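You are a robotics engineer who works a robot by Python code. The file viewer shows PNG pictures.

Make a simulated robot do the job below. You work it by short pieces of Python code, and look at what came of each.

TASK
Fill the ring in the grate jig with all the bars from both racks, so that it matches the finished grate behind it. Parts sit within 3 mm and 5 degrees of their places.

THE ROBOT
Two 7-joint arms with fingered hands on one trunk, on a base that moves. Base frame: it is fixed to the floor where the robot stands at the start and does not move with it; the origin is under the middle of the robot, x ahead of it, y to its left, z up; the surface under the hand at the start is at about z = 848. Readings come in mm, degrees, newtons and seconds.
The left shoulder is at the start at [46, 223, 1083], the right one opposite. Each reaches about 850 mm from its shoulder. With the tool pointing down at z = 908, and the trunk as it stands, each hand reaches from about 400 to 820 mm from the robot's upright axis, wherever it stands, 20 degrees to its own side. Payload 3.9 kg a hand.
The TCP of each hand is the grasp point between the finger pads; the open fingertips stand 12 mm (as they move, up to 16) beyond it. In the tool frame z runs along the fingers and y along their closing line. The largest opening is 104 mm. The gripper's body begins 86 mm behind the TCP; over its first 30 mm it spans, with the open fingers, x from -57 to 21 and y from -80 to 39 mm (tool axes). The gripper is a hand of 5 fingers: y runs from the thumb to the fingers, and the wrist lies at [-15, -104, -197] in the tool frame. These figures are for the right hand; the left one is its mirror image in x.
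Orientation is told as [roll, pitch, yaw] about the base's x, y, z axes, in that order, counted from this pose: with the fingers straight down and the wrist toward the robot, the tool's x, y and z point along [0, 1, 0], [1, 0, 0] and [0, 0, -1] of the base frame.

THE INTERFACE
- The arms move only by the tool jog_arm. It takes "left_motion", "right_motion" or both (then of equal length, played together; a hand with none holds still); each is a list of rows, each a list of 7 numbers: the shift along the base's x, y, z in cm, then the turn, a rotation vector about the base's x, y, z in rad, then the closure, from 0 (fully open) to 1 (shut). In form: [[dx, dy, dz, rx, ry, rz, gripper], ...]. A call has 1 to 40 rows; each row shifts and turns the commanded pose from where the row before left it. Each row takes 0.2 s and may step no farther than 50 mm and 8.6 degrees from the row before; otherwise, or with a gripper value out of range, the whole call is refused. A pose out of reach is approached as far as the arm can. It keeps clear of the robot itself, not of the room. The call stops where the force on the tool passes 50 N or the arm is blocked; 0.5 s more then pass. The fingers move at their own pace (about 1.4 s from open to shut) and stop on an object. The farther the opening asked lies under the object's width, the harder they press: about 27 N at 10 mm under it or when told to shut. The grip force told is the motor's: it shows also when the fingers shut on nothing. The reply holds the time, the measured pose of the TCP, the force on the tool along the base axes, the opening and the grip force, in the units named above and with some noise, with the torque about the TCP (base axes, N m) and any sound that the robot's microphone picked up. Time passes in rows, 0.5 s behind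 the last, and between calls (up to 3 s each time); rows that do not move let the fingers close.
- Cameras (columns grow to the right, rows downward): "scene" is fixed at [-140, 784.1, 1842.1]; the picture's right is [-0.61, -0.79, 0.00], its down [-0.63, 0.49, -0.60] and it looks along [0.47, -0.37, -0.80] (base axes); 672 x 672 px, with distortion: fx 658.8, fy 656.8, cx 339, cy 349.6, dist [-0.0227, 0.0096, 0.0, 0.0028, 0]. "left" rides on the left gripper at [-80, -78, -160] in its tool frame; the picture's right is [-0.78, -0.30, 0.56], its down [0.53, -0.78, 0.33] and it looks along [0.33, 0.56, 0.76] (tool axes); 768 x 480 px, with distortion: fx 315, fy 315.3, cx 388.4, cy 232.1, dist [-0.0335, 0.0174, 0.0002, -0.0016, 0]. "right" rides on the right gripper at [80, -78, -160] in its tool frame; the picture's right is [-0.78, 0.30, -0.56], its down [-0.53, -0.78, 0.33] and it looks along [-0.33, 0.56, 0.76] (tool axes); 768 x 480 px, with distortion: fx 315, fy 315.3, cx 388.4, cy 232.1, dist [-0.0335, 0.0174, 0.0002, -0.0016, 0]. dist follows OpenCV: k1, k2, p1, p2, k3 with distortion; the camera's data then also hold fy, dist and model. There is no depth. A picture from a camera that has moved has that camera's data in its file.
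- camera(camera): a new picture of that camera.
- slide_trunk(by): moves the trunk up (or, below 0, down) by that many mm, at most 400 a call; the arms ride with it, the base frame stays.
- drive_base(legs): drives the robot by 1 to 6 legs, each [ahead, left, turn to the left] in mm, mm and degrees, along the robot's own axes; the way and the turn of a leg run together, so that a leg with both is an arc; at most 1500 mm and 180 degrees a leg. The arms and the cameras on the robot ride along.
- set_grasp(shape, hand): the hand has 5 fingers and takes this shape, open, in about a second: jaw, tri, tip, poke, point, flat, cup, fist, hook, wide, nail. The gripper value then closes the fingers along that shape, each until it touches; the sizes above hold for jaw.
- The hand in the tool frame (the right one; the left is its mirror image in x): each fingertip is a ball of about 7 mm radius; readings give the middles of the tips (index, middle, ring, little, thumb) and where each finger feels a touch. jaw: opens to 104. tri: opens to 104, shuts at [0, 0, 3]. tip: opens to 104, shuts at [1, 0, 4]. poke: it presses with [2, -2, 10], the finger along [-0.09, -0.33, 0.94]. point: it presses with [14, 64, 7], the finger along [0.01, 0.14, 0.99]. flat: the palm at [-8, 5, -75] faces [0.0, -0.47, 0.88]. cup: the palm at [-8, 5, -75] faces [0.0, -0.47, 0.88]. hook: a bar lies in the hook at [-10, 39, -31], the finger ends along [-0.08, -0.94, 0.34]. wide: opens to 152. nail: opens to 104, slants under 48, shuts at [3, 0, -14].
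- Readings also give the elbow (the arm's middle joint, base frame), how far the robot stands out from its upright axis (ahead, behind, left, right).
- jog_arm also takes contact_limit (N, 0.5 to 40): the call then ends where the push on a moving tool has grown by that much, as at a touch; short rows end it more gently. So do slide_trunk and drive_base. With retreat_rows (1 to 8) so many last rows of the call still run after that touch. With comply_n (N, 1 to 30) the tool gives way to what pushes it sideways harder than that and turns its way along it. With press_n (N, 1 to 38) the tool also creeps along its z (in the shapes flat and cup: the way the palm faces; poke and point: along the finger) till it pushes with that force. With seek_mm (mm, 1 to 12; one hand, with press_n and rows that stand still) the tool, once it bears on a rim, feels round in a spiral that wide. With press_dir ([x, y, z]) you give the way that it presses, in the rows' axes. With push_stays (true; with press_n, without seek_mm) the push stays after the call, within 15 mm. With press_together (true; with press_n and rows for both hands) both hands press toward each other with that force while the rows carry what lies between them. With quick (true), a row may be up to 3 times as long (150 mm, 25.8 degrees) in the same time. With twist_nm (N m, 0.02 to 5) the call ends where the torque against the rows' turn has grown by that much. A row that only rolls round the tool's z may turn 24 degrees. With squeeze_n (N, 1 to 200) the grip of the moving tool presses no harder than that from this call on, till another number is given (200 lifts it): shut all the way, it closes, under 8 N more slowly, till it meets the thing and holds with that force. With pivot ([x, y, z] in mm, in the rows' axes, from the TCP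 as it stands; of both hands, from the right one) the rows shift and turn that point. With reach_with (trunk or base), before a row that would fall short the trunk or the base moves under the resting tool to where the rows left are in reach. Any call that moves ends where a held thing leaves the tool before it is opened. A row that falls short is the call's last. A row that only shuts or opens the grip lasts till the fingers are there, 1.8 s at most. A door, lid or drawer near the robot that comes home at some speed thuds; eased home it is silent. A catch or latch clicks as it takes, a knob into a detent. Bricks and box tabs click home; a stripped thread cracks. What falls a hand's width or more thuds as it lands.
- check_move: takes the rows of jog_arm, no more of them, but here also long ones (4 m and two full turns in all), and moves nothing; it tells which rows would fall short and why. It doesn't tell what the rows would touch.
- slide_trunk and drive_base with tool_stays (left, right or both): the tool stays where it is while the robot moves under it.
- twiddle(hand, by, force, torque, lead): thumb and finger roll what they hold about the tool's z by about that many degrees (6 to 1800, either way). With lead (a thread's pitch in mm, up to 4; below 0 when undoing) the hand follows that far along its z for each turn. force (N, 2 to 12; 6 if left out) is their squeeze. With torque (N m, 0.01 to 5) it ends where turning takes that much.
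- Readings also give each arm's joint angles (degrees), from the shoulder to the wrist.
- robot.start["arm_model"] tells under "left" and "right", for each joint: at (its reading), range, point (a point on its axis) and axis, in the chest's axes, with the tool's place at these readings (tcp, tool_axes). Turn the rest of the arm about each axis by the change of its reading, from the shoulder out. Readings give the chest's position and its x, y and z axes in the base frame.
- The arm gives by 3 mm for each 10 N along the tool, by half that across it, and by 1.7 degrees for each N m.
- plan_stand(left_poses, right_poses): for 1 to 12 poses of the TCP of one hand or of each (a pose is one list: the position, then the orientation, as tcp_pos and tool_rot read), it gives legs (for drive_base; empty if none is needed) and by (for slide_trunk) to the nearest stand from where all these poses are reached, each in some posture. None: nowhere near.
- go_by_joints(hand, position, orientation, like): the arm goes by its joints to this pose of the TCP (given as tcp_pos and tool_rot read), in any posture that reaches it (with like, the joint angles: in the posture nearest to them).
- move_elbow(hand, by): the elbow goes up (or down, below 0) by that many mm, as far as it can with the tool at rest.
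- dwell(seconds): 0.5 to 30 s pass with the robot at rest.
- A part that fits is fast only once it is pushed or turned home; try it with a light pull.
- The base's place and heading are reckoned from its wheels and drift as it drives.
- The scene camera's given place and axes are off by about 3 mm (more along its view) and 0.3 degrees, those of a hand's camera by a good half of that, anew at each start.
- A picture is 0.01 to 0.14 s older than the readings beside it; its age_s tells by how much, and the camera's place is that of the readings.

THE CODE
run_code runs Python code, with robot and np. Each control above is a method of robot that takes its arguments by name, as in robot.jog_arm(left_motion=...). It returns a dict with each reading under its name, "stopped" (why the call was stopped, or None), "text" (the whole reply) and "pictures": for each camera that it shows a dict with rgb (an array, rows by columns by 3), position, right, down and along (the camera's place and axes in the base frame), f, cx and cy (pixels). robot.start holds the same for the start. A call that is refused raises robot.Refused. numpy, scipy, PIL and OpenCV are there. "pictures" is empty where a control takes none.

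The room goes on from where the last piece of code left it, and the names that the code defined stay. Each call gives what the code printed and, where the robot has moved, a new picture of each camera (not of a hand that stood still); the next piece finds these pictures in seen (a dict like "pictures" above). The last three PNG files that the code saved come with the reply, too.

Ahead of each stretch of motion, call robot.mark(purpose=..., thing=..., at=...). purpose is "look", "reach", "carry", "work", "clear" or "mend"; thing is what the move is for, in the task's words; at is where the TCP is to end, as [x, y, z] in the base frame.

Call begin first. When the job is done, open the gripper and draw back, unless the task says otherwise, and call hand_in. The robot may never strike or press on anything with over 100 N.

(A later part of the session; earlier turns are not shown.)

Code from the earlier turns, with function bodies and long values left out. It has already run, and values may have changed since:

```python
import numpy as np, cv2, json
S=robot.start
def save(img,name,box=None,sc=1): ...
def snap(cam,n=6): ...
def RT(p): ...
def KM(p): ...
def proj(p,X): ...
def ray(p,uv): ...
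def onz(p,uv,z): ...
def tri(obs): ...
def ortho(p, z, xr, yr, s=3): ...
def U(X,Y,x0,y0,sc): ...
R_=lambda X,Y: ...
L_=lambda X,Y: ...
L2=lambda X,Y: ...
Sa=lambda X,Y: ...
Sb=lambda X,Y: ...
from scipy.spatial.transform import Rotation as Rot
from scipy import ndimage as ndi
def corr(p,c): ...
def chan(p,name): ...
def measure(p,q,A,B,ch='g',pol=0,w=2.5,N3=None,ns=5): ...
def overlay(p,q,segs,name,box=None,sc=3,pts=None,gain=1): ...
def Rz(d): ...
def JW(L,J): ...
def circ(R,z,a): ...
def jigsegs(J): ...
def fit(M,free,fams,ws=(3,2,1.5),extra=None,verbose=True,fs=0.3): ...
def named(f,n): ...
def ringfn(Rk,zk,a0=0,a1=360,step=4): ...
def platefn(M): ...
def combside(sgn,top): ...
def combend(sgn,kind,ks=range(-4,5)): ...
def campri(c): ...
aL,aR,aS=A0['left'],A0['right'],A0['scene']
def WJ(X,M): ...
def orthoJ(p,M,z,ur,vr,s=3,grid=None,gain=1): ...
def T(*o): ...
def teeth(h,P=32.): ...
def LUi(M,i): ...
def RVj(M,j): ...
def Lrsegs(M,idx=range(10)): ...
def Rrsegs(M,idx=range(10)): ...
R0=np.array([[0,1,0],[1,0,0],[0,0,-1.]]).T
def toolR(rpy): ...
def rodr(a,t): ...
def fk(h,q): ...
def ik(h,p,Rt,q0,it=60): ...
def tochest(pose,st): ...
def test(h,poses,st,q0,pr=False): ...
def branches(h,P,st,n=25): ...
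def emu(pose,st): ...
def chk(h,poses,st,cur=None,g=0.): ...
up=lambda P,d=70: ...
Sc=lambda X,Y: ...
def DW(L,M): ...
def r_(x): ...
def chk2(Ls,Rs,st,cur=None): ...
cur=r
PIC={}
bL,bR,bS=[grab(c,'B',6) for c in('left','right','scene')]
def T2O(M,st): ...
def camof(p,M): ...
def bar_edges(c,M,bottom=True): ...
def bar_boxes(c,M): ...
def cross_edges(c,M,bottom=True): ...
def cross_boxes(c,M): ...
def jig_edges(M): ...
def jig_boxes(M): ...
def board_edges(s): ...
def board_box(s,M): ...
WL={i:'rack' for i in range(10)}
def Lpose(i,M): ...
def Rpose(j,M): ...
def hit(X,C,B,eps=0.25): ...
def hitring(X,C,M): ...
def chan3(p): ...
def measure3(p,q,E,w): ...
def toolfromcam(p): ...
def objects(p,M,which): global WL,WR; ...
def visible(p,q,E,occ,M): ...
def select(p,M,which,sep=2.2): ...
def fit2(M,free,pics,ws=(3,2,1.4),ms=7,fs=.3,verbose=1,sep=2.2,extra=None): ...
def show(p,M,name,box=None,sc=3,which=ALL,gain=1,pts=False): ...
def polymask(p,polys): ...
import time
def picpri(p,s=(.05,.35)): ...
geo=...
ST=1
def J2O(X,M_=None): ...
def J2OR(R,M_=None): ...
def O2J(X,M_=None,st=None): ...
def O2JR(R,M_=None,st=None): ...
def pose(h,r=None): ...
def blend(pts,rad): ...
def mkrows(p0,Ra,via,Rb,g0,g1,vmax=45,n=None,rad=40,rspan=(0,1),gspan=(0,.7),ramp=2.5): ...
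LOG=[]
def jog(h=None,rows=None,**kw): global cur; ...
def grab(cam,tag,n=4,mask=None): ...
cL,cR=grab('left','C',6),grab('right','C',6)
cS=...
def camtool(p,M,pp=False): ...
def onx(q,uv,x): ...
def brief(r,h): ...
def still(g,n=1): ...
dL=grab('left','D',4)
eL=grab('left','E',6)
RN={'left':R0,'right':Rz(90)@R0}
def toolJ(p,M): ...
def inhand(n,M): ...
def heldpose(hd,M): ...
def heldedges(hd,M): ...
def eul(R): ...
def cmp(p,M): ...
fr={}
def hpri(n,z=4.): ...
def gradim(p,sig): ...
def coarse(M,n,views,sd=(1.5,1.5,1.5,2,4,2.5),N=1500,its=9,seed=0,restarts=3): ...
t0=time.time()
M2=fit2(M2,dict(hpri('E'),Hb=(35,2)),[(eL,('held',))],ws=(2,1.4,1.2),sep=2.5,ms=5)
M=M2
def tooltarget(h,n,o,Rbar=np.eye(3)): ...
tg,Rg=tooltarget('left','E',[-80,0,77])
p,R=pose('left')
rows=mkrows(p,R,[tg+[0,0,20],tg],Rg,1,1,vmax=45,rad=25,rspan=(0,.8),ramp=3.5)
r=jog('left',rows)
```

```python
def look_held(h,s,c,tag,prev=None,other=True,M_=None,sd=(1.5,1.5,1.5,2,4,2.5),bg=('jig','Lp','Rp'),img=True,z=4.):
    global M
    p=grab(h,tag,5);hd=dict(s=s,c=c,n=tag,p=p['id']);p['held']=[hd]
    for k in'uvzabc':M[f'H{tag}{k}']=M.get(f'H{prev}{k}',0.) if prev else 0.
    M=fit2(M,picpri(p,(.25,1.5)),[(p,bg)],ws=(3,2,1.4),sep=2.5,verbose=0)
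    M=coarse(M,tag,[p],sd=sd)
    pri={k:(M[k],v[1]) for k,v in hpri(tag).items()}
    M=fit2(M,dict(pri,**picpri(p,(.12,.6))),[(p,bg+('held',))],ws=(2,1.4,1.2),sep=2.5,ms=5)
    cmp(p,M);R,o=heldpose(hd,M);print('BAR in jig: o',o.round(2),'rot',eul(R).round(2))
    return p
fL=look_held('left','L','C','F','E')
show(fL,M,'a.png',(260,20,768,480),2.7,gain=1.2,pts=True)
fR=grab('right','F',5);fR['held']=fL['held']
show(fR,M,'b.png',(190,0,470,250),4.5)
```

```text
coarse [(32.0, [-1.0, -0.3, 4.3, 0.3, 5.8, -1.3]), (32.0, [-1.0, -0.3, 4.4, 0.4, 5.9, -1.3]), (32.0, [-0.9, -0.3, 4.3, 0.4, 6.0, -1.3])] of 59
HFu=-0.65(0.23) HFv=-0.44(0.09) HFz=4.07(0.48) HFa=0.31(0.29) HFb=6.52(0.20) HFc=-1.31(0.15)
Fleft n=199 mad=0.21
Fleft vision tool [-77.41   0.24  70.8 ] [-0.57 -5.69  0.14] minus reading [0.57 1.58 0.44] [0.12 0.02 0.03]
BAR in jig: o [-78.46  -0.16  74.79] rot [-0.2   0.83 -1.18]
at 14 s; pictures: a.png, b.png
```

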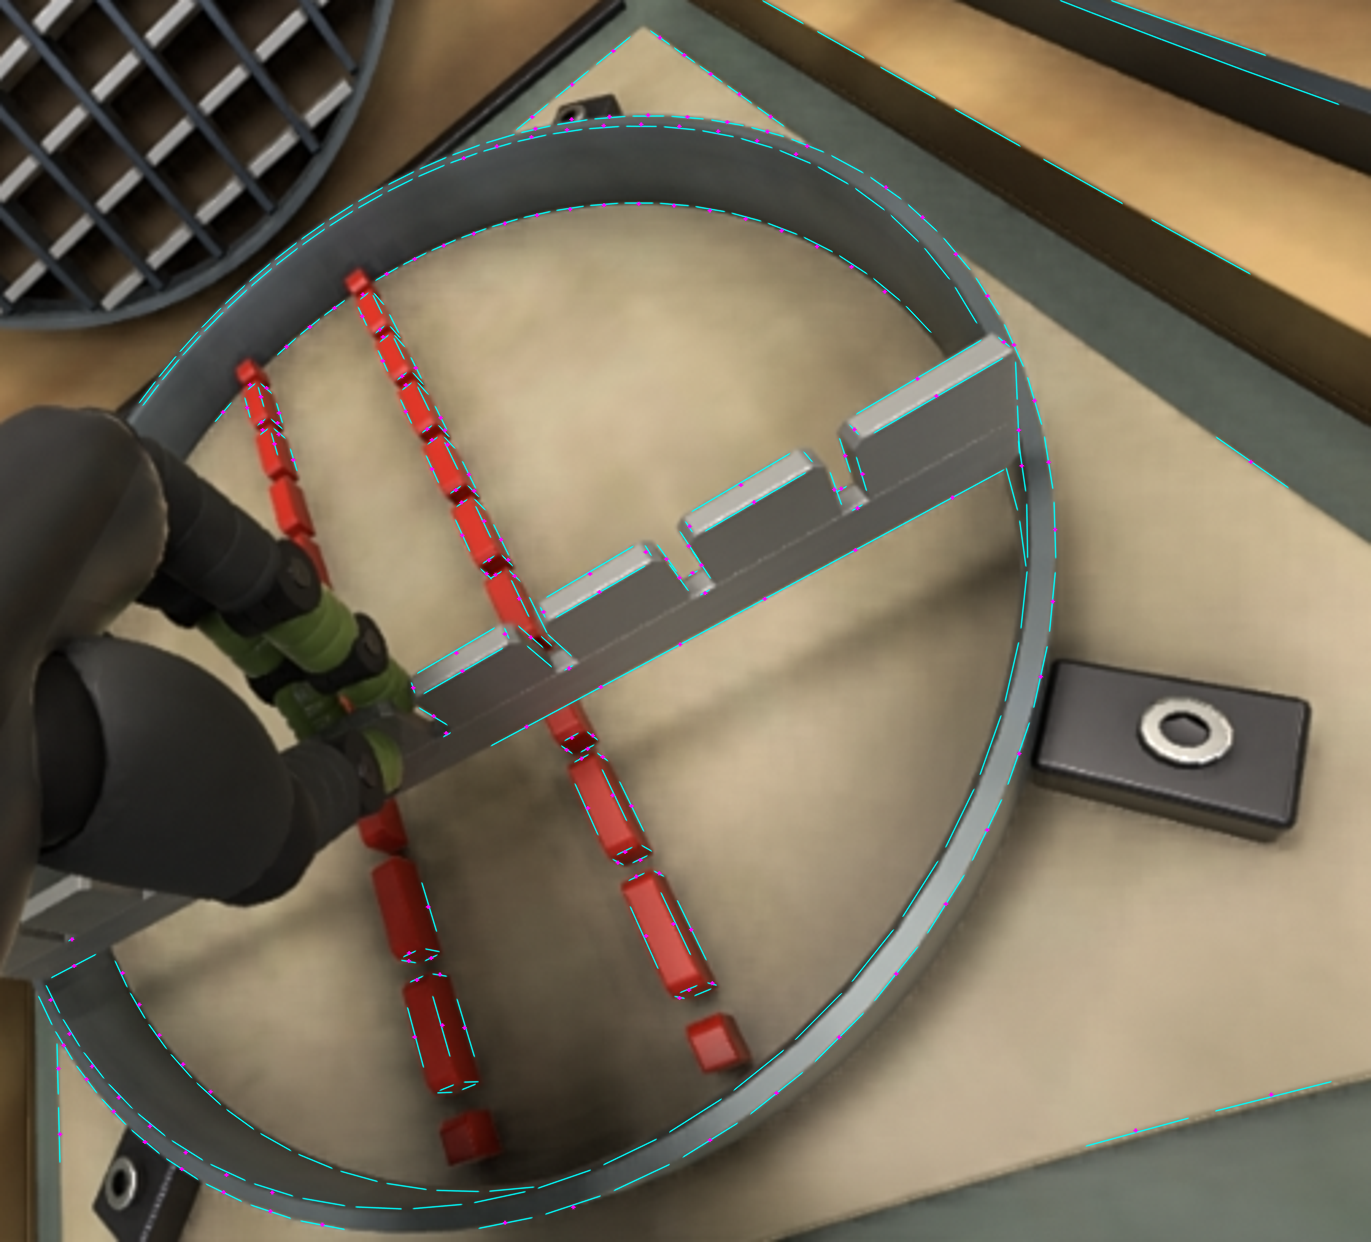

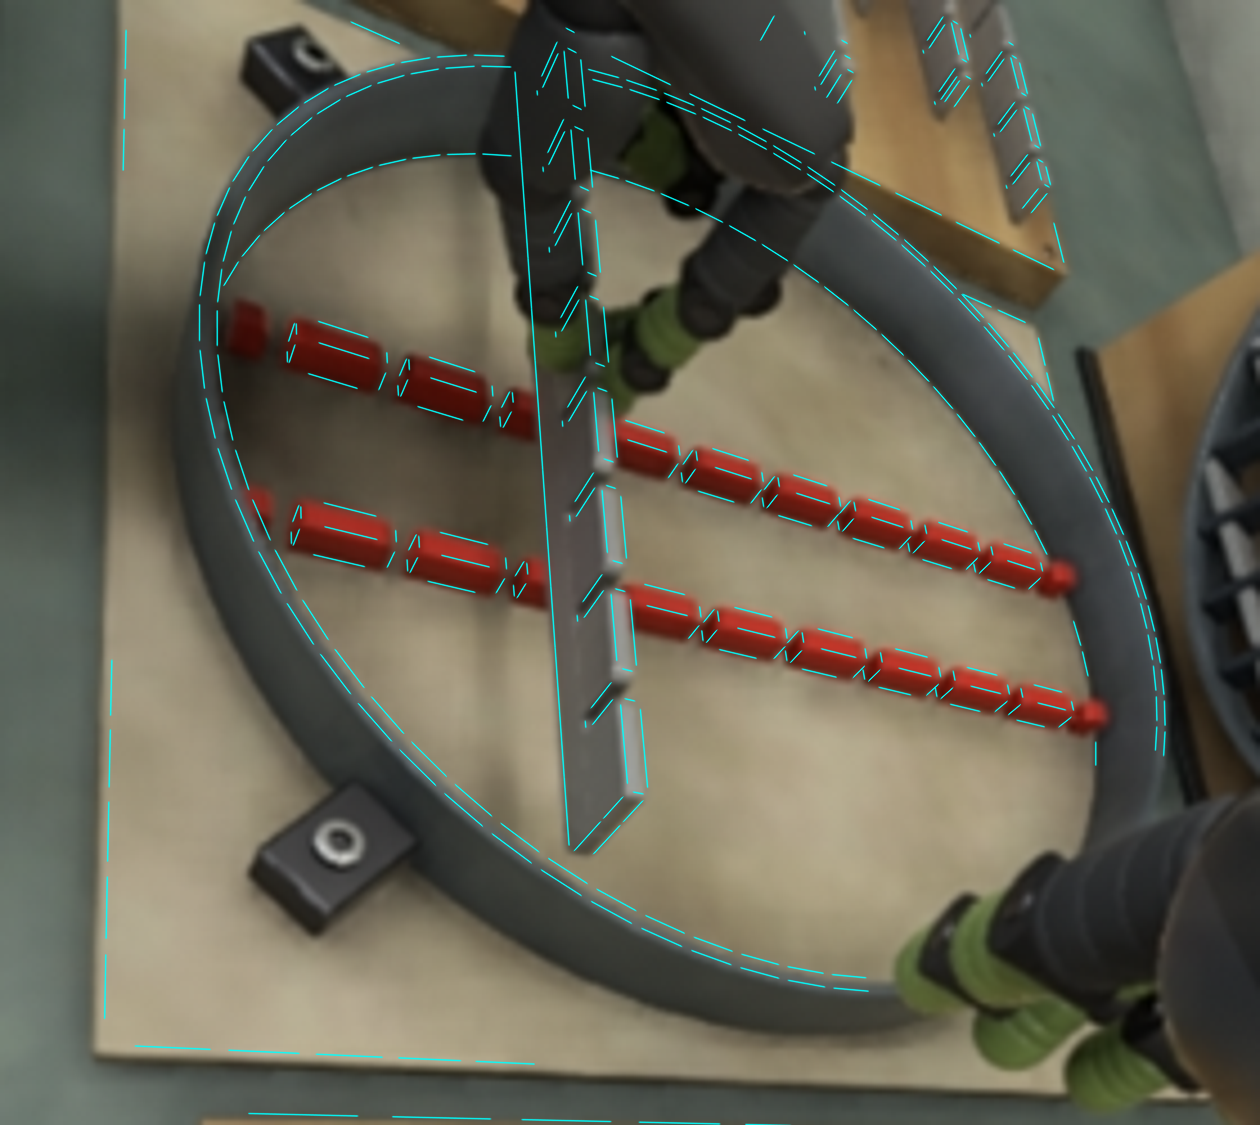

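```python
for p in(cL,dL,eL,fL):
    t,R=p['tool'];print(p['id'],(R.T@(p['position']-t)).round(2),(R.T@p['along']).round(4))
print(cur['left_fingertips'])
a=np.clip(eL['rgb']*1.3,0,255)[130:330,370:650];b=np.clip(fL['rgb']*1.3,0,255)[130:330,370:650]
save(np.concatenate([a,b],0),'a.png',None,3.5)
save(np.stack([a.mean(2),b.mean(2),b.mean(2)],-1),'b.png',None,4.5)
print([robot.camera(camera='left')['pictures']['left']['position'] for i in range(2)],fL['position'])
```

```text
Cleft [ -79.24  -78.87 -159.88] [0.333  0.556  0.7616]
Dleft [ -80.79  -78.35 -160.79] [0.3339 0.5568 0.7607]
Eleft [ -77.53  -79.48 -159.78] [0.3322 0.5575 0.7608]
Fleft [ -81.37  -78.49 -159.61] [0.333  0.5579 0.7602]
[[-7.6, 6.0, 5.9], [9.0, 5.6, 4.2], [25.3, -4.4, -65.8], [36.4, -6.2, -70.5], [0.6, -7.5, 2.3]]
[array([ 248.4,  150.2, 1071.4]), array([ 248.4,  150.2, 1071.4])] [ 248.4  150.2 1071.4]
at 14 s; pictures: a.png, b.png
```

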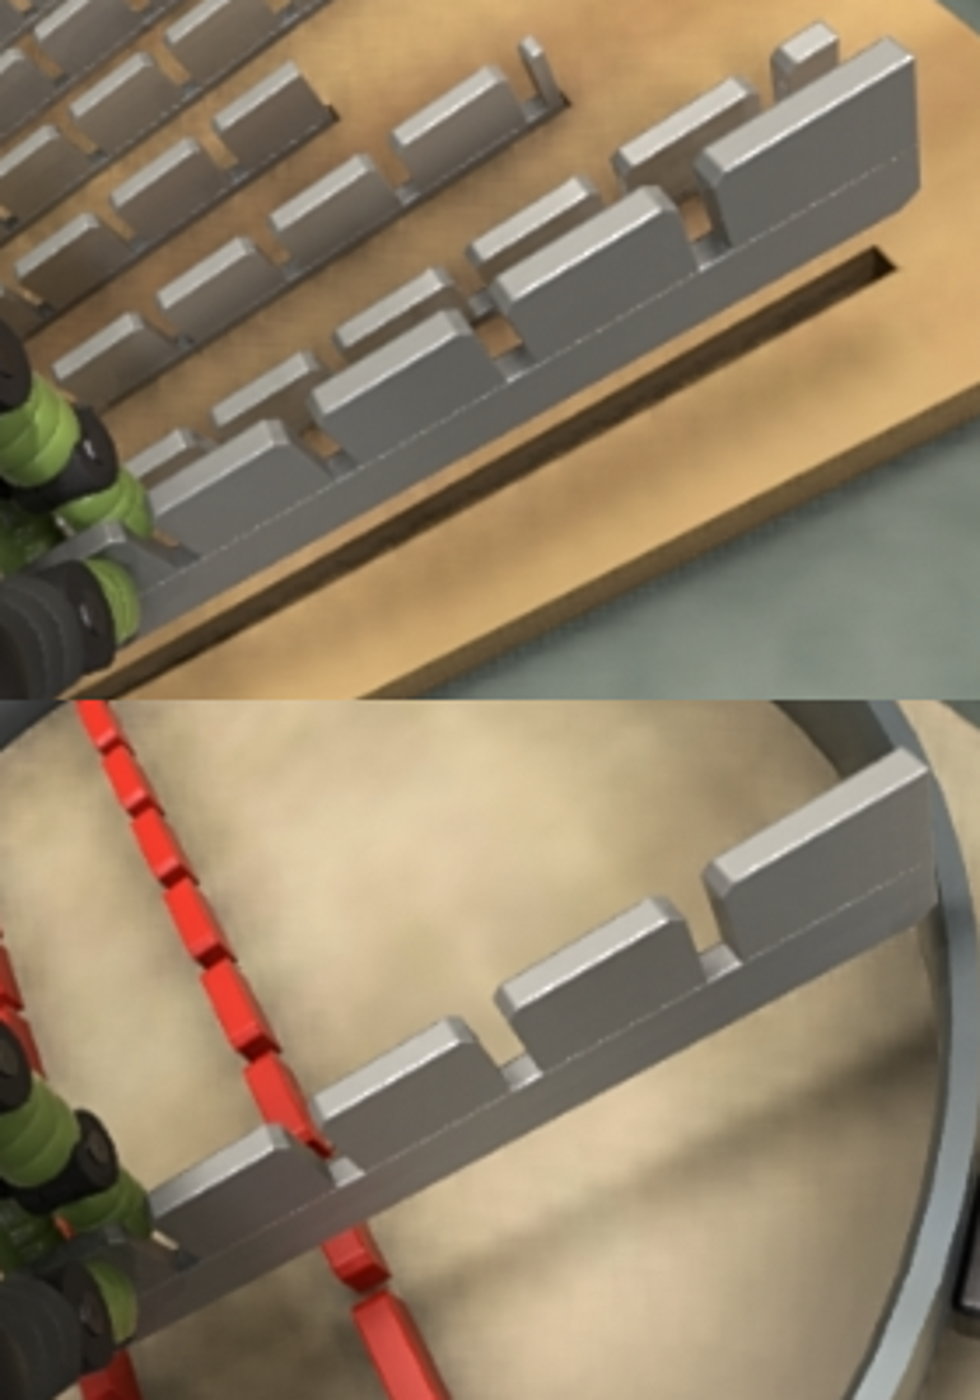

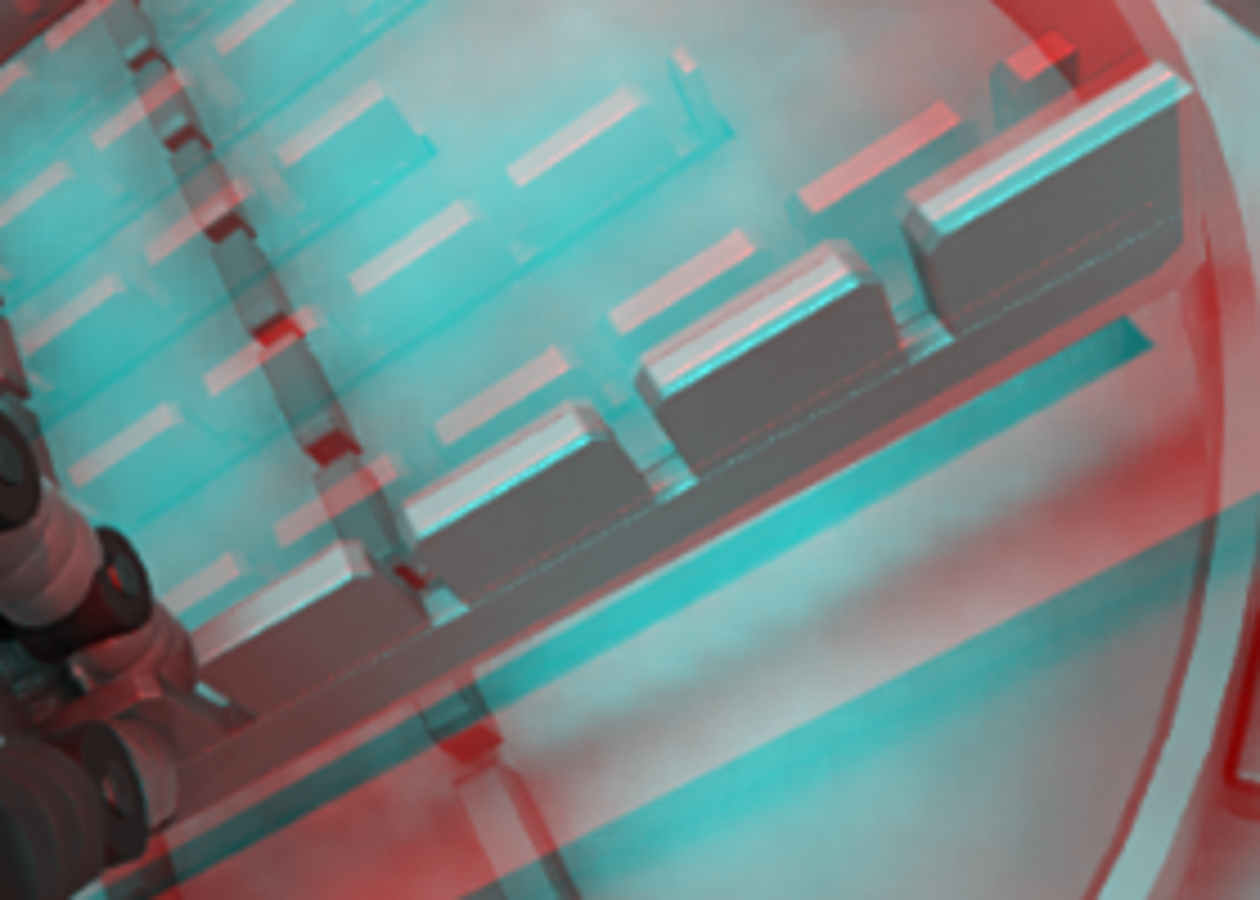

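```python
cur=robot.dwell(seconds=0.5);brief(cur,'left')
gL=look_held('left','L','C','G','F',sd=(1,1,1,1,2,1))
t,R=gL['tool'];print((R.T@(gL['position']-t)).round(2),gL['position'],fL['position'],gL['age_s'])
for p in(aL,):
    R=toolR(S['left_tool_rot']);print((R.T@(p['position']-S['left_tcp_pos'])).round(2))
print(seen['left']['position'])
```

```text
t=14.6 left J=[-77.1  -2.1  70.1] rot=[-0.7 -5.7  0.2] F=[0.0, 0.6, -3.4] T=[-0.01, -0.02, 0.0] gap=0.0 grip=27.4 stopped=None
   ! left_mean force: [0.13, -0.23, -3.42]
   ! left_touch: [[-7.5, 2.3, 4.6], [9.2, 1.8, 3.4], -, -, [1.0, -2.8, 2.4]]
   ! right_mean force: [0.22, -0.07, 0.07]
coarse [(34.3, [-0.8, 1.3, 5.1, 0.3, 6.4, -1.4]), (34.3, [-0.8, 1.3, 5.1, 0.4, 6.3, -1.4]), (34.3, [-0.8, 1.3, 5.0, 0.3, 6.5, -1.4])] of 62
HGu=-0.94(0.24) HGv=1.26(0.09) HGz=5.54(0.51) HGa=0.31(0.33) HGb=6.59(0.20) HGc=-1.41(0.17)
Gleft n=198 mad=0.20
Gleft vision tool [-76.38  -1.92  68.92] [-0.66 -5.72  0.1 ] minus reading [ 0.69  0.22 -1.14] [ 0.03 -0.02 -0.02]
BAR in jig: o [-77.87  -0.6   74.32] rot [-0.29  0.86 -1.33]
[ -79.74  -78.73 -161.36] [ 248.8  151.1 1072.8] [ 248.4  150.2 1071.4] 0.083
[ -77.49  -77.54 -159.34]
[ 248.4  150.2 1071.4]
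at 15 s; pictures: scene
```

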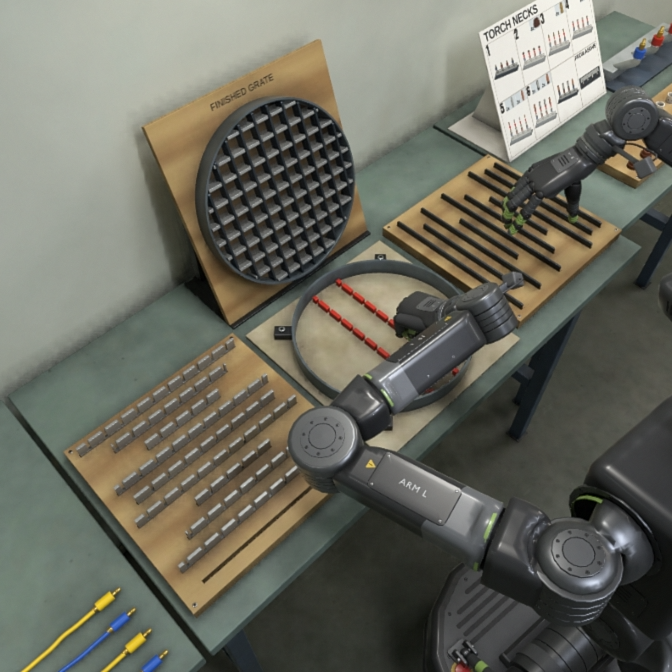

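```python
def picpri(p,s=(.06,.9)): return {f"{p['id']}_{i}":(0,s[i//3]) for i in range(6)}
Rs=[np.array([p['tool'][1].T@p[k] for k in('right','down','along')]) for p in(cL,dL,eL,fL,gL)]
Uu,_,Vt=np.linalg.svd(np.mean(Rs,0));RcL=Uu@Vt
RcR=RcL*np.array([[1,-1,-1],[-1,1,1],[-1,1,1]])
print(RcL.round(4),RcR.round(4),np.array([cR['tool'][1].T@cR[k] for k in('right','down','along')]).round(4))
def camtool(p,M):
    c=p['cam'];Rc=RcL if c=='left' else RcR
    q=dict(right=Rc[0],down=Rc[1],along=Rc[2],position=np.array([-80. if c=='left' else 80.,-78,-160]),f=p['f'],fy=p['fy'],cx=p['cx'],cy=p['cy'],dist=p['dist'])
    return corr(q,np.array([M.get(f'{c}{i}',0.) for i in range(6)]))
free=dict(geo);free['Ri']=(166,.1)
for c in('left','right','scene'):free.update(campri(c))
ps=(aL,aR,bL,bR,cL,cR,dL,eL,fL,gL)
for p in ps:free.update(picpri(p))
NH=('jig','Lboard','Rboard','Lr','Rr')
t0=time.time()
M=fit2(M,free,[(p,NH) for p in ps+(cS,)],ws=(1.8,1.3),sep=2.5,verbose=1)
for p in(cL,dL,eL,fL,gL,cR):cmp(p,M)
print(time.time()-t0)
```

```text
[[-0.7761 -0.2962  0.5567]
 [ 0.5354 -0.7758  0.3337]
 [ 0.333   0.5571  0.7608]] [[-0.7761  0.2962 -0.5567]
 [-0.5354 -0.7758  0.3337]
 [-0.333   0.5571  0.7608]] [[-0.7759  0.2976 -0.5563]
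 [-0.5355 -0.7769  0.3311]
 [-0.3337  0.5549  0.7621]]
cx=412.76(0.86) cy=247.05(0.87) z0=848.59(0.89) Ri=166.16(0.07) Ro=169.84(0.07) H=35.81(0.06) cv=32.00(0.03) cw=3.91(0.02) ch=13.49(0.09) sw=6.43(0.05) ph=184.40(0.08) Lu=14.99(0.08) Lv=384.77(0.17) Lz=39.35(0.11) Lb=16.56(0.11) Ru=14.99(0.15) Rv=-385.16(0.24) Rz=29.76(0.14) Rb=16.65(0.16) Lh=180.07(0.10) LBu=15.10(0.10) LBv=384.81(0.17) RBu=15.09(0.12) RBv=-384.98(0.20) t=5.34(0.04) tc=4.00(0.06) nd=20.01(0.05) lA=162.93(0.13) lB=155.93(0.10) lC=141.87(0.10) lD=117.83(0.09) lE=74.99(0.08) cA=162.92(0.20) cB=156.25(0.26) cC=142.14(0.23) cD=118.19(0.18) cE=75.61(0.28) th=6.23(0.08) P=31.98(0.01) LP=33.98(0.02) RP=34.06(0.03) nw=4.98(0.07) nc=1.84(0.04) cz=1.33(0.10) S1x=-3.20(0.76) S1y=3.26(0.76) S1th=0.16(0.05) S1z=-0.00(0.19) left0=-0.02(0.05) left1=-0.23(0.04) left2=-0.13(0.06) left3=1.55(0.80) left4=0.62(0.77) left5=1.36(0.82) right0=0.08(0.05) right1=0.07(0.04) right2=0.01(0.06) right3=0.83(0.80) right4=-0.77(0.76) right5=-2.30(0.84) scene0=0.22(0.03) scene1=-0.17(0.05) scene2=-0.14(0.07) scene3=0.72(1.31) scene4=-2.50(1.05) scene5=3.62(0.96)
Aleft n=490 mad=0.16 | Aright n=320 mad=0.16 | Bleft n=564 mad=0.14 | Bright n=423 mad=0.13 | Cleft n=317 mad=0.18 | Cright n=377 mad=0.11 | Dleft n=244 mad=0.20 | Eleft n=284 mad=0.16 | Fleft n=183 mad=0.15 | Gleft n=185 mad=0.14 | Cscene n=745 mad=0.11
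Cleft vision tool [-137.58  384.8    79.68] [-0.01 -0.08  0.04] minus reading [-1.25 -0.36  0.27] [-0.01  0.12  0.03]
Dleft vision tool [-138.07  384.6    34.6 ] [0.04 0.36 0.27] minus reading [-0.56 -0.8   0.39] [ 0.04  0.07 -0.14]
Eleft vision tool [-139.89  383.6    88.13] [-0.03  0.43  0.22] minus reading [-1.44  1.22 -0.38] [-0.13  0.03  0.01]
Fleft vision tool [-77.57  -1.55  70.84] [-0.67 -5.75  0.23] minus reading [-0.03  0.24  0.03] [ 0.01 -0.05  0.06]
Gleft vision tool [-77.1   -2.11  70.54] [-0.7  -5.75  0.18] minus reading [-0.47  0.48  0.03] [-0.01 -0.04  0.01]
Cright vision tool [-109.45 -281.12  181.74] [ -0.05   0.11 -31.5 ] minus reading [ 0.97 -1.16 -1.37] [-0.16  0.09 -0.01]
10.63310980796814
at 15 s; pictures: none, as the robot has not moved
```

```python
def armspheres(h):
    t,R=pose(h);sx=1 if h=='left' else -1;ft=np.array(cur[h+'_fingertips']);Sp=[]
    def cap(a,b,r0,r1,tool=True):
        a=np.array(a,float);b=np.array(b,float)
        if tool:a=t+R@(a*[sx,1,1]);b=t+R@(b*[sx,1,1])
        for f in np.linspace(0,1,max(3,int(np.linalg.norm(b-a)/min(r0,r1)*2))):Sp.append((a+(b-a)*f,r0+(r1-r0)*f))
    for k in range(4):
        tp=ft[k]*[sx,1,1];x=tp[0]
        cap(tp,[x,max(tp[1],8)+18,-38],10,14);cap([x,max(tp[1],8)+18,-38],[x,18,-85],14,18)
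    tp=ft[4]*[sx,1,1];cap(tp,[0,min(-42,tp[1]),-50],11,20);cap([0,-45,-50],[0,-45,-95],20,28)
    cap([15,-5,-92],[15,-104,-197],44,62);cap([-80,-78,-165],[0,-110,-190],36,20)
    w=t+R@np.array([15*sx,-104,-197.]);e=np.array(cur[h+'_elbow']);sh=np.array(cur['chest position'])+np.array(cur['chest axes']).T@[40,222*sx,0]
    cap(w,e,62,66,False);cap(e,sh,66,80,False)
    return Sp
def addmask(p,hands):
    m=p.get('mask',np.zeros(p['rgb'].shape[:2],bool)).astype(np.uint8);q=camof(p,M);Rc,tc=RT(q);Q,o=T2O(M,ST)
    for h in hands:
        for c,r in armspheres(h):
            c=Q.T@(c-o);d=c-tc;L=np.linalg.norm(d);z=Rc[2]@d
            if z<r+20 or L>2.2*z:continue
            d/=L;e1=np.cross(d,[.3,.2,1]);e1/=np.linalg.norm(e1);e2=np.cross(d,e1);a=np.linspace(0,2*np.pi,16)
            cv2.fillConvexPoly(m,np.clip(proj(q,c+r*(np.cos(a)[:,None]*e1+np.sin(a)[:,None]*e2)),-3000,3000).round().astype(np.int32),1)
    p['mask']=m>0
OTH={'left':'right','right':'left'}
def look_held(h,s,c,tag,prev=None,sd=(1.5,1.5,1.5,2,4,2.5),bg=('jig','Lp','Rp'),second=True,name='a.png',box=None):
    global M
    p=grab(h,tag,4);hd=dict(s=s,c=c,n=tag,p=p['id']);p['held']=[hd];addmask(p,[OTH[h]]);views=[p]
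    if second:
        p2=grab(OTH[h],tag,4);p2['held']=[hd];addmask(p2,[h]);views.append(p2)
    for k in'uvzabc':M[f'H{tag}{k}']=M.get(f'H{prev}{k}',0.) if prev else 0.
    fr={};[fr.update(picpri(v,(.12,1.2))) for v in views]
    M=fit2(M,fr,[(v,bg) for v in views],ws=(4,3,2,1.4),sep=2.5,verbose=0)
    M=coarse(M,tag,views,sd=sd,restarts=2)
    pri={k:(M[k],v[1]) for k,v in hpri(tag).items()}
    M=fit2(M,dict(pri,**fr),[(v,bg+('held',)) for v in views],ws=(2,1.4,1.2),sep=2.5,ms=5)
    cmp(p,M);R,o=heldpose(hd,M);print('BAR in jig: o',o.round(2),'rot',eul(R).round(2))
    if name:
        show(p,M,name,box or((260,20,768,480) if h=='left' else(7,20,515,480)),2.2,gain=1.25)
    return p
hL=look_held('left','L','C','H','G',sd=(1.5,1.5,1.5,1,2,1))
show(PIC['Hright'],M,'b.png',(190,0,470,250),4.5,pts=True)
```

```text
coarse [(61.1, [-0.2, 1.6, 4.8, 0.5, 6.5, -1.5]), (61.1, [-0.1, 1.6, 4.7, 0.5, 6.4, -1.5])] of 112
HHu=-0.05(0.22) HHv=1.70(0.07) HHz=4.52(0.47) HHa=0.34(0.26) HHb=6.65(0.19) HHc=-1.50(0.13)
Hleft n=213 mad=0.17 | Hright n=229 mad=0.16
Hleft vision tool [-77.1   -2.09  70.57] [-0.72 -5.74  0.18] minus reading [-0.47  0.5   0.06] [-0.03 -0.04  0.01]
BAR in jig: o [-77.6   -0.34  75.04] rot [-0.31  0.9  -1.34]
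at 15 s; pictures: a.png, b.png
```

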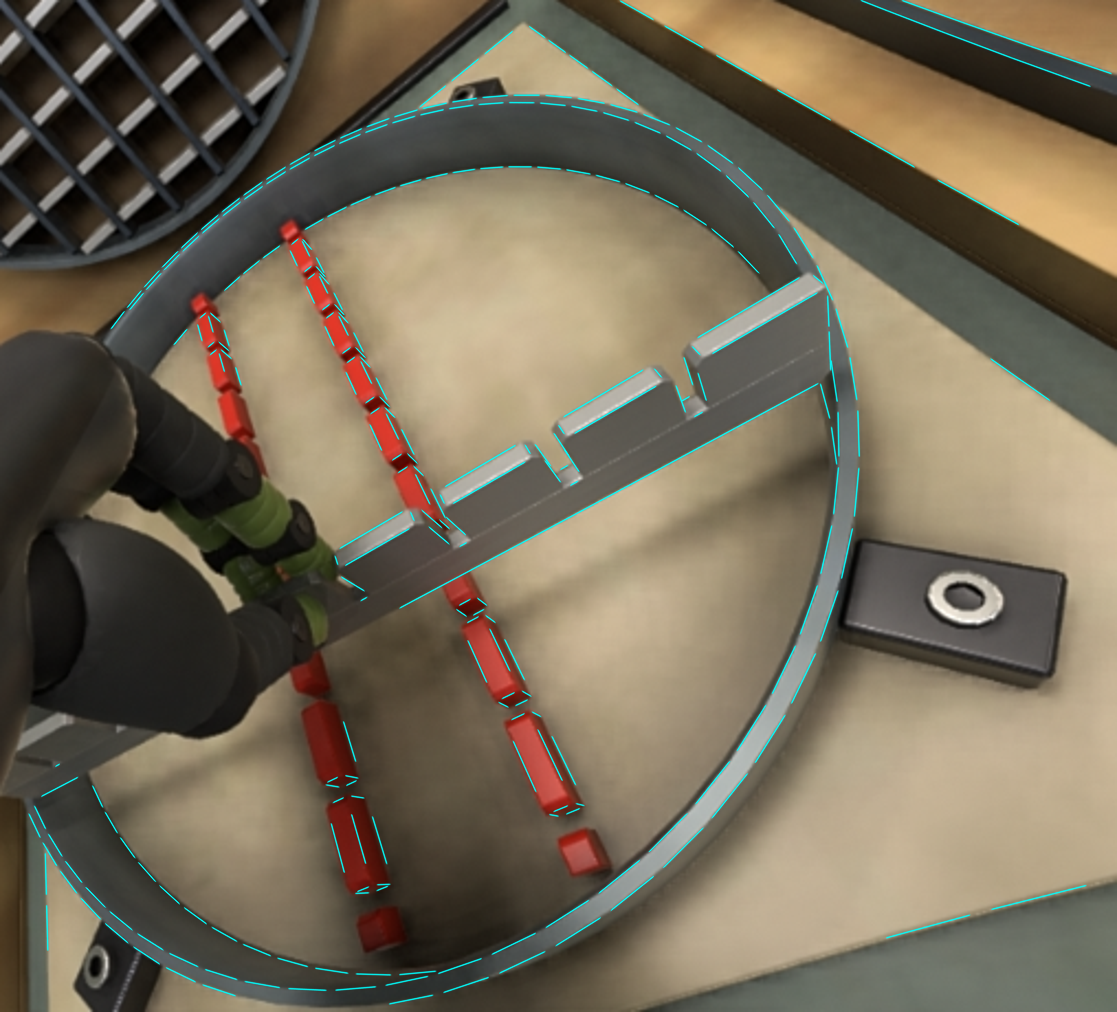

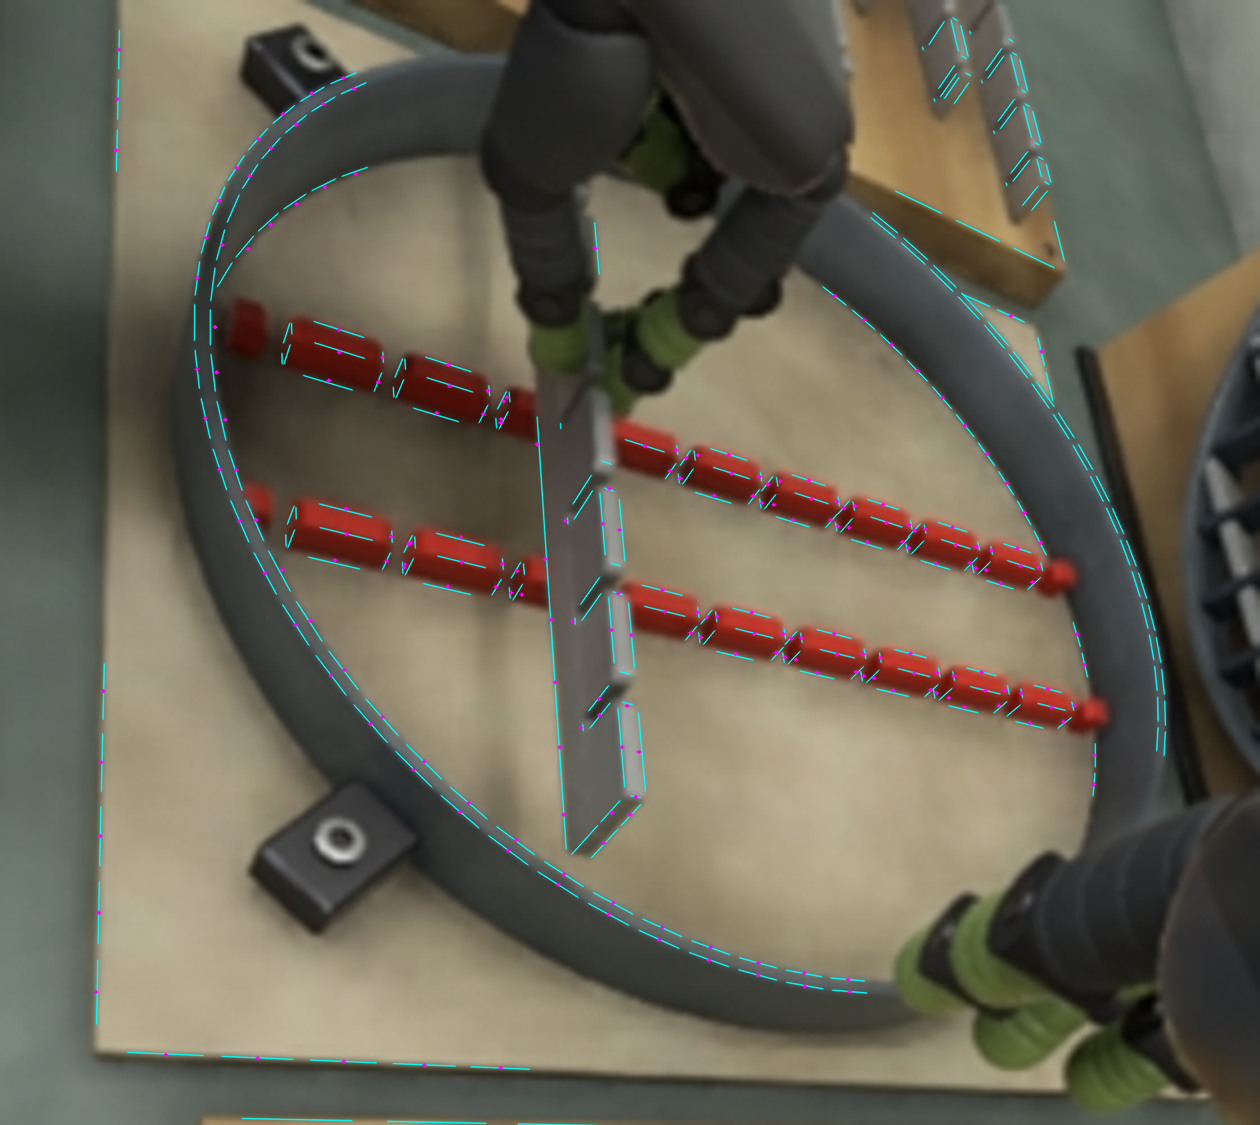

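```python
CMD={}
def sync(p):
    R,t=toolJ(p,M);h=p['cam'];new=(J2O(t),J2OR(R))
    if h in CMD:print('vision - cmd',(t-O2J(CMD[h][0])).round(2),eul(R@O2JR(CMD[h][1]).T).round(2))
    CMD[h]=new
def jog(h=None,rows=None,**kw):
    global cur
    if h:kw[h+'_motion']=rows
    cur=robot.jog_arm(**kw);LOG.append({k:v for k,v in cur.items() if k!='pictures'})
    for hh in('left','right'):
        if hh+'_motion' in kw:
            brief(cur,hh)
            if cur['stopped'] or hh not in CMD:CMD[hh]=pose(hh)
            else:
                p,R=CMD[hh]
                for w in kw[hh+'_motion']:p=p+np.array(w[:3])*10;R=Rot.from_rotvec(w[3:6]).as_matrix()@R
                CMD[hh]=(p,R)
    return cur
def step(p0,Ra,p1,Rb,g,n=1):
    rv=Rot.from_matrix(Rb@Ra.T).as_rotvec()
    return [[float(x) for x in list((p1-p0)/10/n)+list(rv/n)+[g]] for k in range(n)]
sync(hL)
p,R=CMD['left'];t1,Rg=tooltarget('left','H',[-80,0,74.5]);t2,_=tooltarget('left','H',[-80,0,38])
rows=step(p,R,t1,Rg,1)+step(t1,Rg,t2,Rg,1,8)
r=jog('left',rows,contact_limit=8)
iL=look_held('left','L','C','I','H',sd=(1,1,1,1,2,1));sync(iL)
```

```text
t=16.9 left J=[-79.6  -4.2  35.1] rot=[-0.4 -6.9  1.3] F=[2.8, 1.0, -3.5] T=[0.01, -0.08, 0.0] gap=0.0 grip=26.6 stopped=None
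   ! left_touch: [[-7.8, 2.4, 4.0], [8.6, 1.7, 4.4], -, -, [1.2, -3.5, 1.5]]
coarse [(49.5, [0.4, 1.8, 4.0, 0.7, 8.1, -1.3]), (49.3, [0.4, 1.9, 3.7, 0.6, 8.2, -1.3])] of 101
HIu=-0.15(0.22) HIv=1.87(0.07) HIz=4.29(0.34) HIa=0.42(0.21) HIb=7.32(0.34) HIc=-1.21(0.14)
Ileft n=189 mad=0.23 | Iright n=196 mad=0.16
Ileft vision tool [-79.94  -2.19  34.94] [-0.27 -6.79  1.19] minus reading [-0.31  1.98 -0.17] [ 0.06  0.11 -0.08]
BAR in jig: o [-80.63  -0.31  39.18] rot [ 0.15  0.53 -0.01]
vision - cmd [-0.55 -0.47  1.41] [ 0.09 -0.15 -0.3 ]
at 17 s; pictures: scene, left, a.png
```

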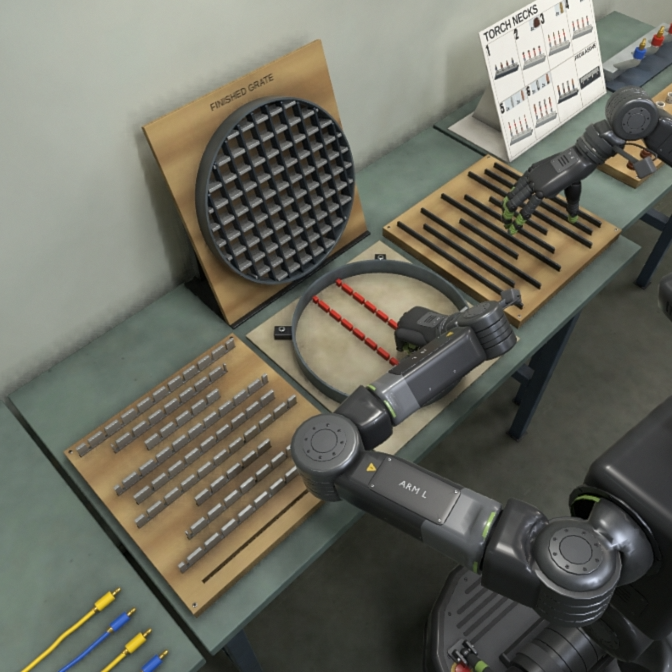

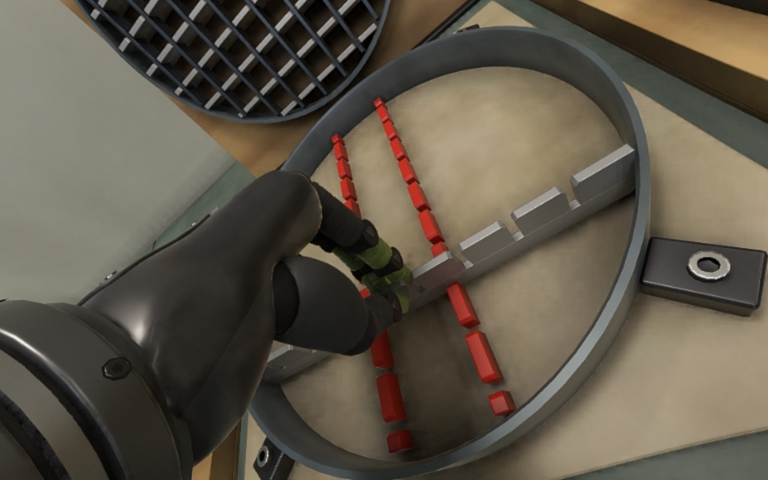

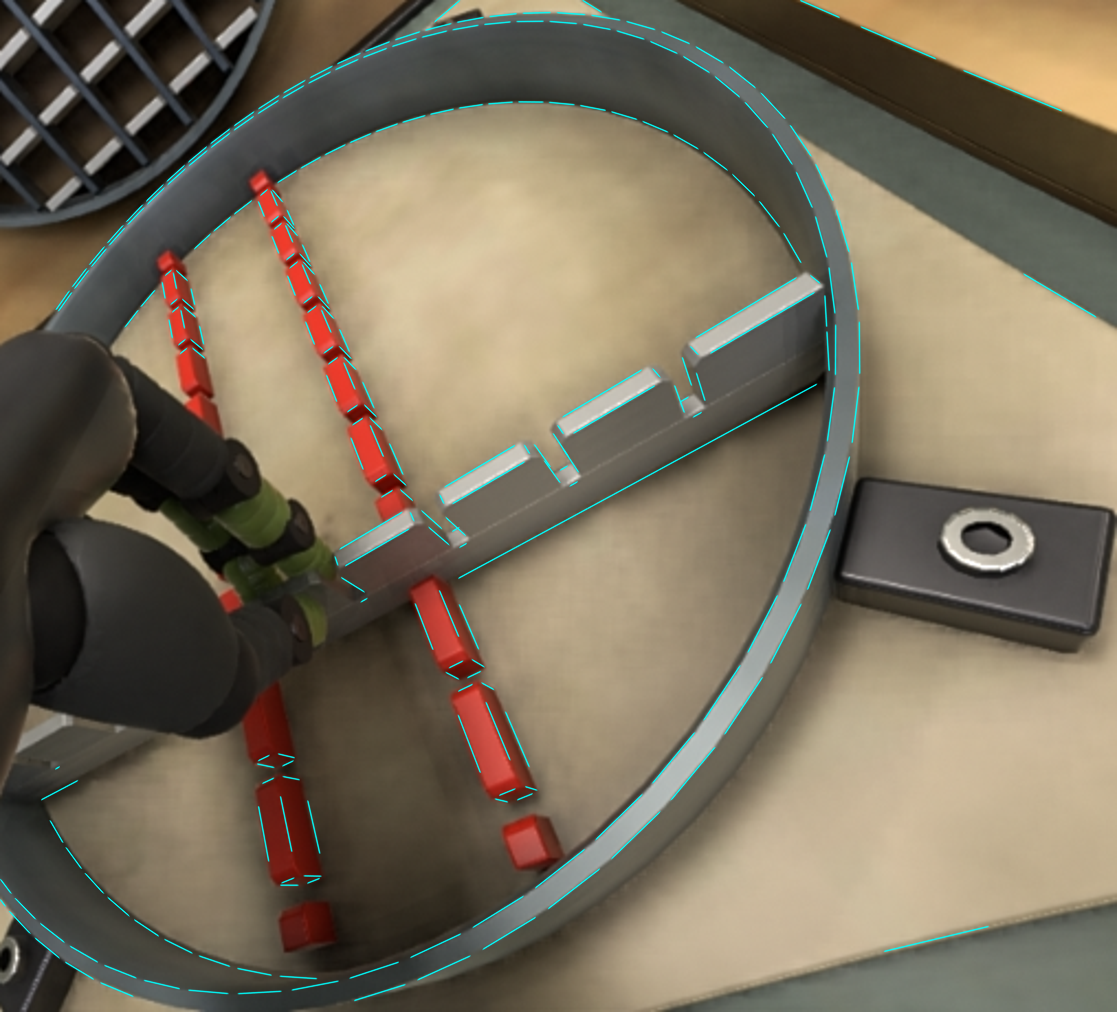

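```python
GR=0.87
p,R=CMD['left'];t2,Rg=tooltarget('left','I',[-80,0,35.0])
r=jog('left',step(p,R,t2,Rg,1,2)+still(1,1),contact_limit=8)
robot.mark(purpose='clear',thing='notched bar',at=list((t2+[0,0,30]).round()))
r=jog('left',still(GR,1));print(r['left_fingertips'])
WL[9]=-80
def ppri(s,i):
    return {f'{s}p{i}u':(0,.7 if s=='L' else 1.5),f'{s}p{i}v':(0,1.5 if s=='L' else .7),f'{s}p{i}z':(0,.6 if s=='L' else 3),f'{s}p{i}a':(0,.1 if s=='L' else 1),f'{s}p{i}b':(0,1),f'{s}p{i}c':(0,.4)}
def look_placed(h,s,i,tag,second=True,name='a.png',box=None,ws=(3,2,1.4,1.2)):
    global M
    p=grab(h,tag,4);addmask(p,[OTH[h]]);views=[p]
    if second:p2=grab(OTH[h],tag,4);addmask(p2,[h]);views.append(p2)
    fr={};[fr.update(picpri(v,(.12,1.2))) for v in views]
    M=fit2(M,fr,[(v,('jig',)+tuple('Lp%d'%k for k in range(10) if (s,k)!=('L',i))) for v in views],ws=(4,3,2,1.4),sep=2.5,verbose=0)
    M=fit2(M,dict(ppri(s,i),**fr),[(v,('jig','Lp','Rp')) for v in views],ws=ws,sep=2.5,ms=5)
    if name:show(p,M,name,box or((260,20,768,480) if h=='left' else(7,20,515,480)),2.2,gain=1.25)
    return p
jL=look_placed('left','L',9,'J');sync(jL)
```

```text
t=17.8 left J=[-79.7  -2.9  30.7] rot=[-0.7 -7.3  1.2] F=[0.6, 0.0, -2.3] T=[-0.02, -0.06, 0.01] gap=0.0 grip=26.8 stopped=None
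   ! left_touch: [[-7.1, 2.5, 4.6], [9.1, 2.4, 3.8], -, -, [1.2, -2.9, 3.4]]
t=19.9 left J=[-79.7  -1.6  31.1] rot=[-0.7 -7.2  1.2] F=[0.0, -0.3, 0.4] T=[-0.03, 0.01, 0.01] gap=14.3 grip=0.1 stopped=None
   ! left_mean force: [0.14, -0.01, -0.25]
   ! right_mean force: [-0.1, 0.04, 0.0]
[[-9.1, 13.9, 3.4], [9.1, 13.7, 4.4], [24.8, -6.7, -55.2], [37.4, -7.6, -62.4], [-0.3, -15.0, 2.7]]
Lp9u=-0.13(0.16) Lp9v=-0.08(0.07) Lp9z=0.46(0.21) Lp9a=-0.02(0.09) Lp9b=-0.09(0.26) Lp9c=0.01(0.08)
Jleft n=191 mad=0.22 | Jright n=198 mad=0.15
vision - cmd [-0.89  0.58  0.04] [-0.2   0.13  0.01]
at 20 s; pictures: scene, left, a.png
```

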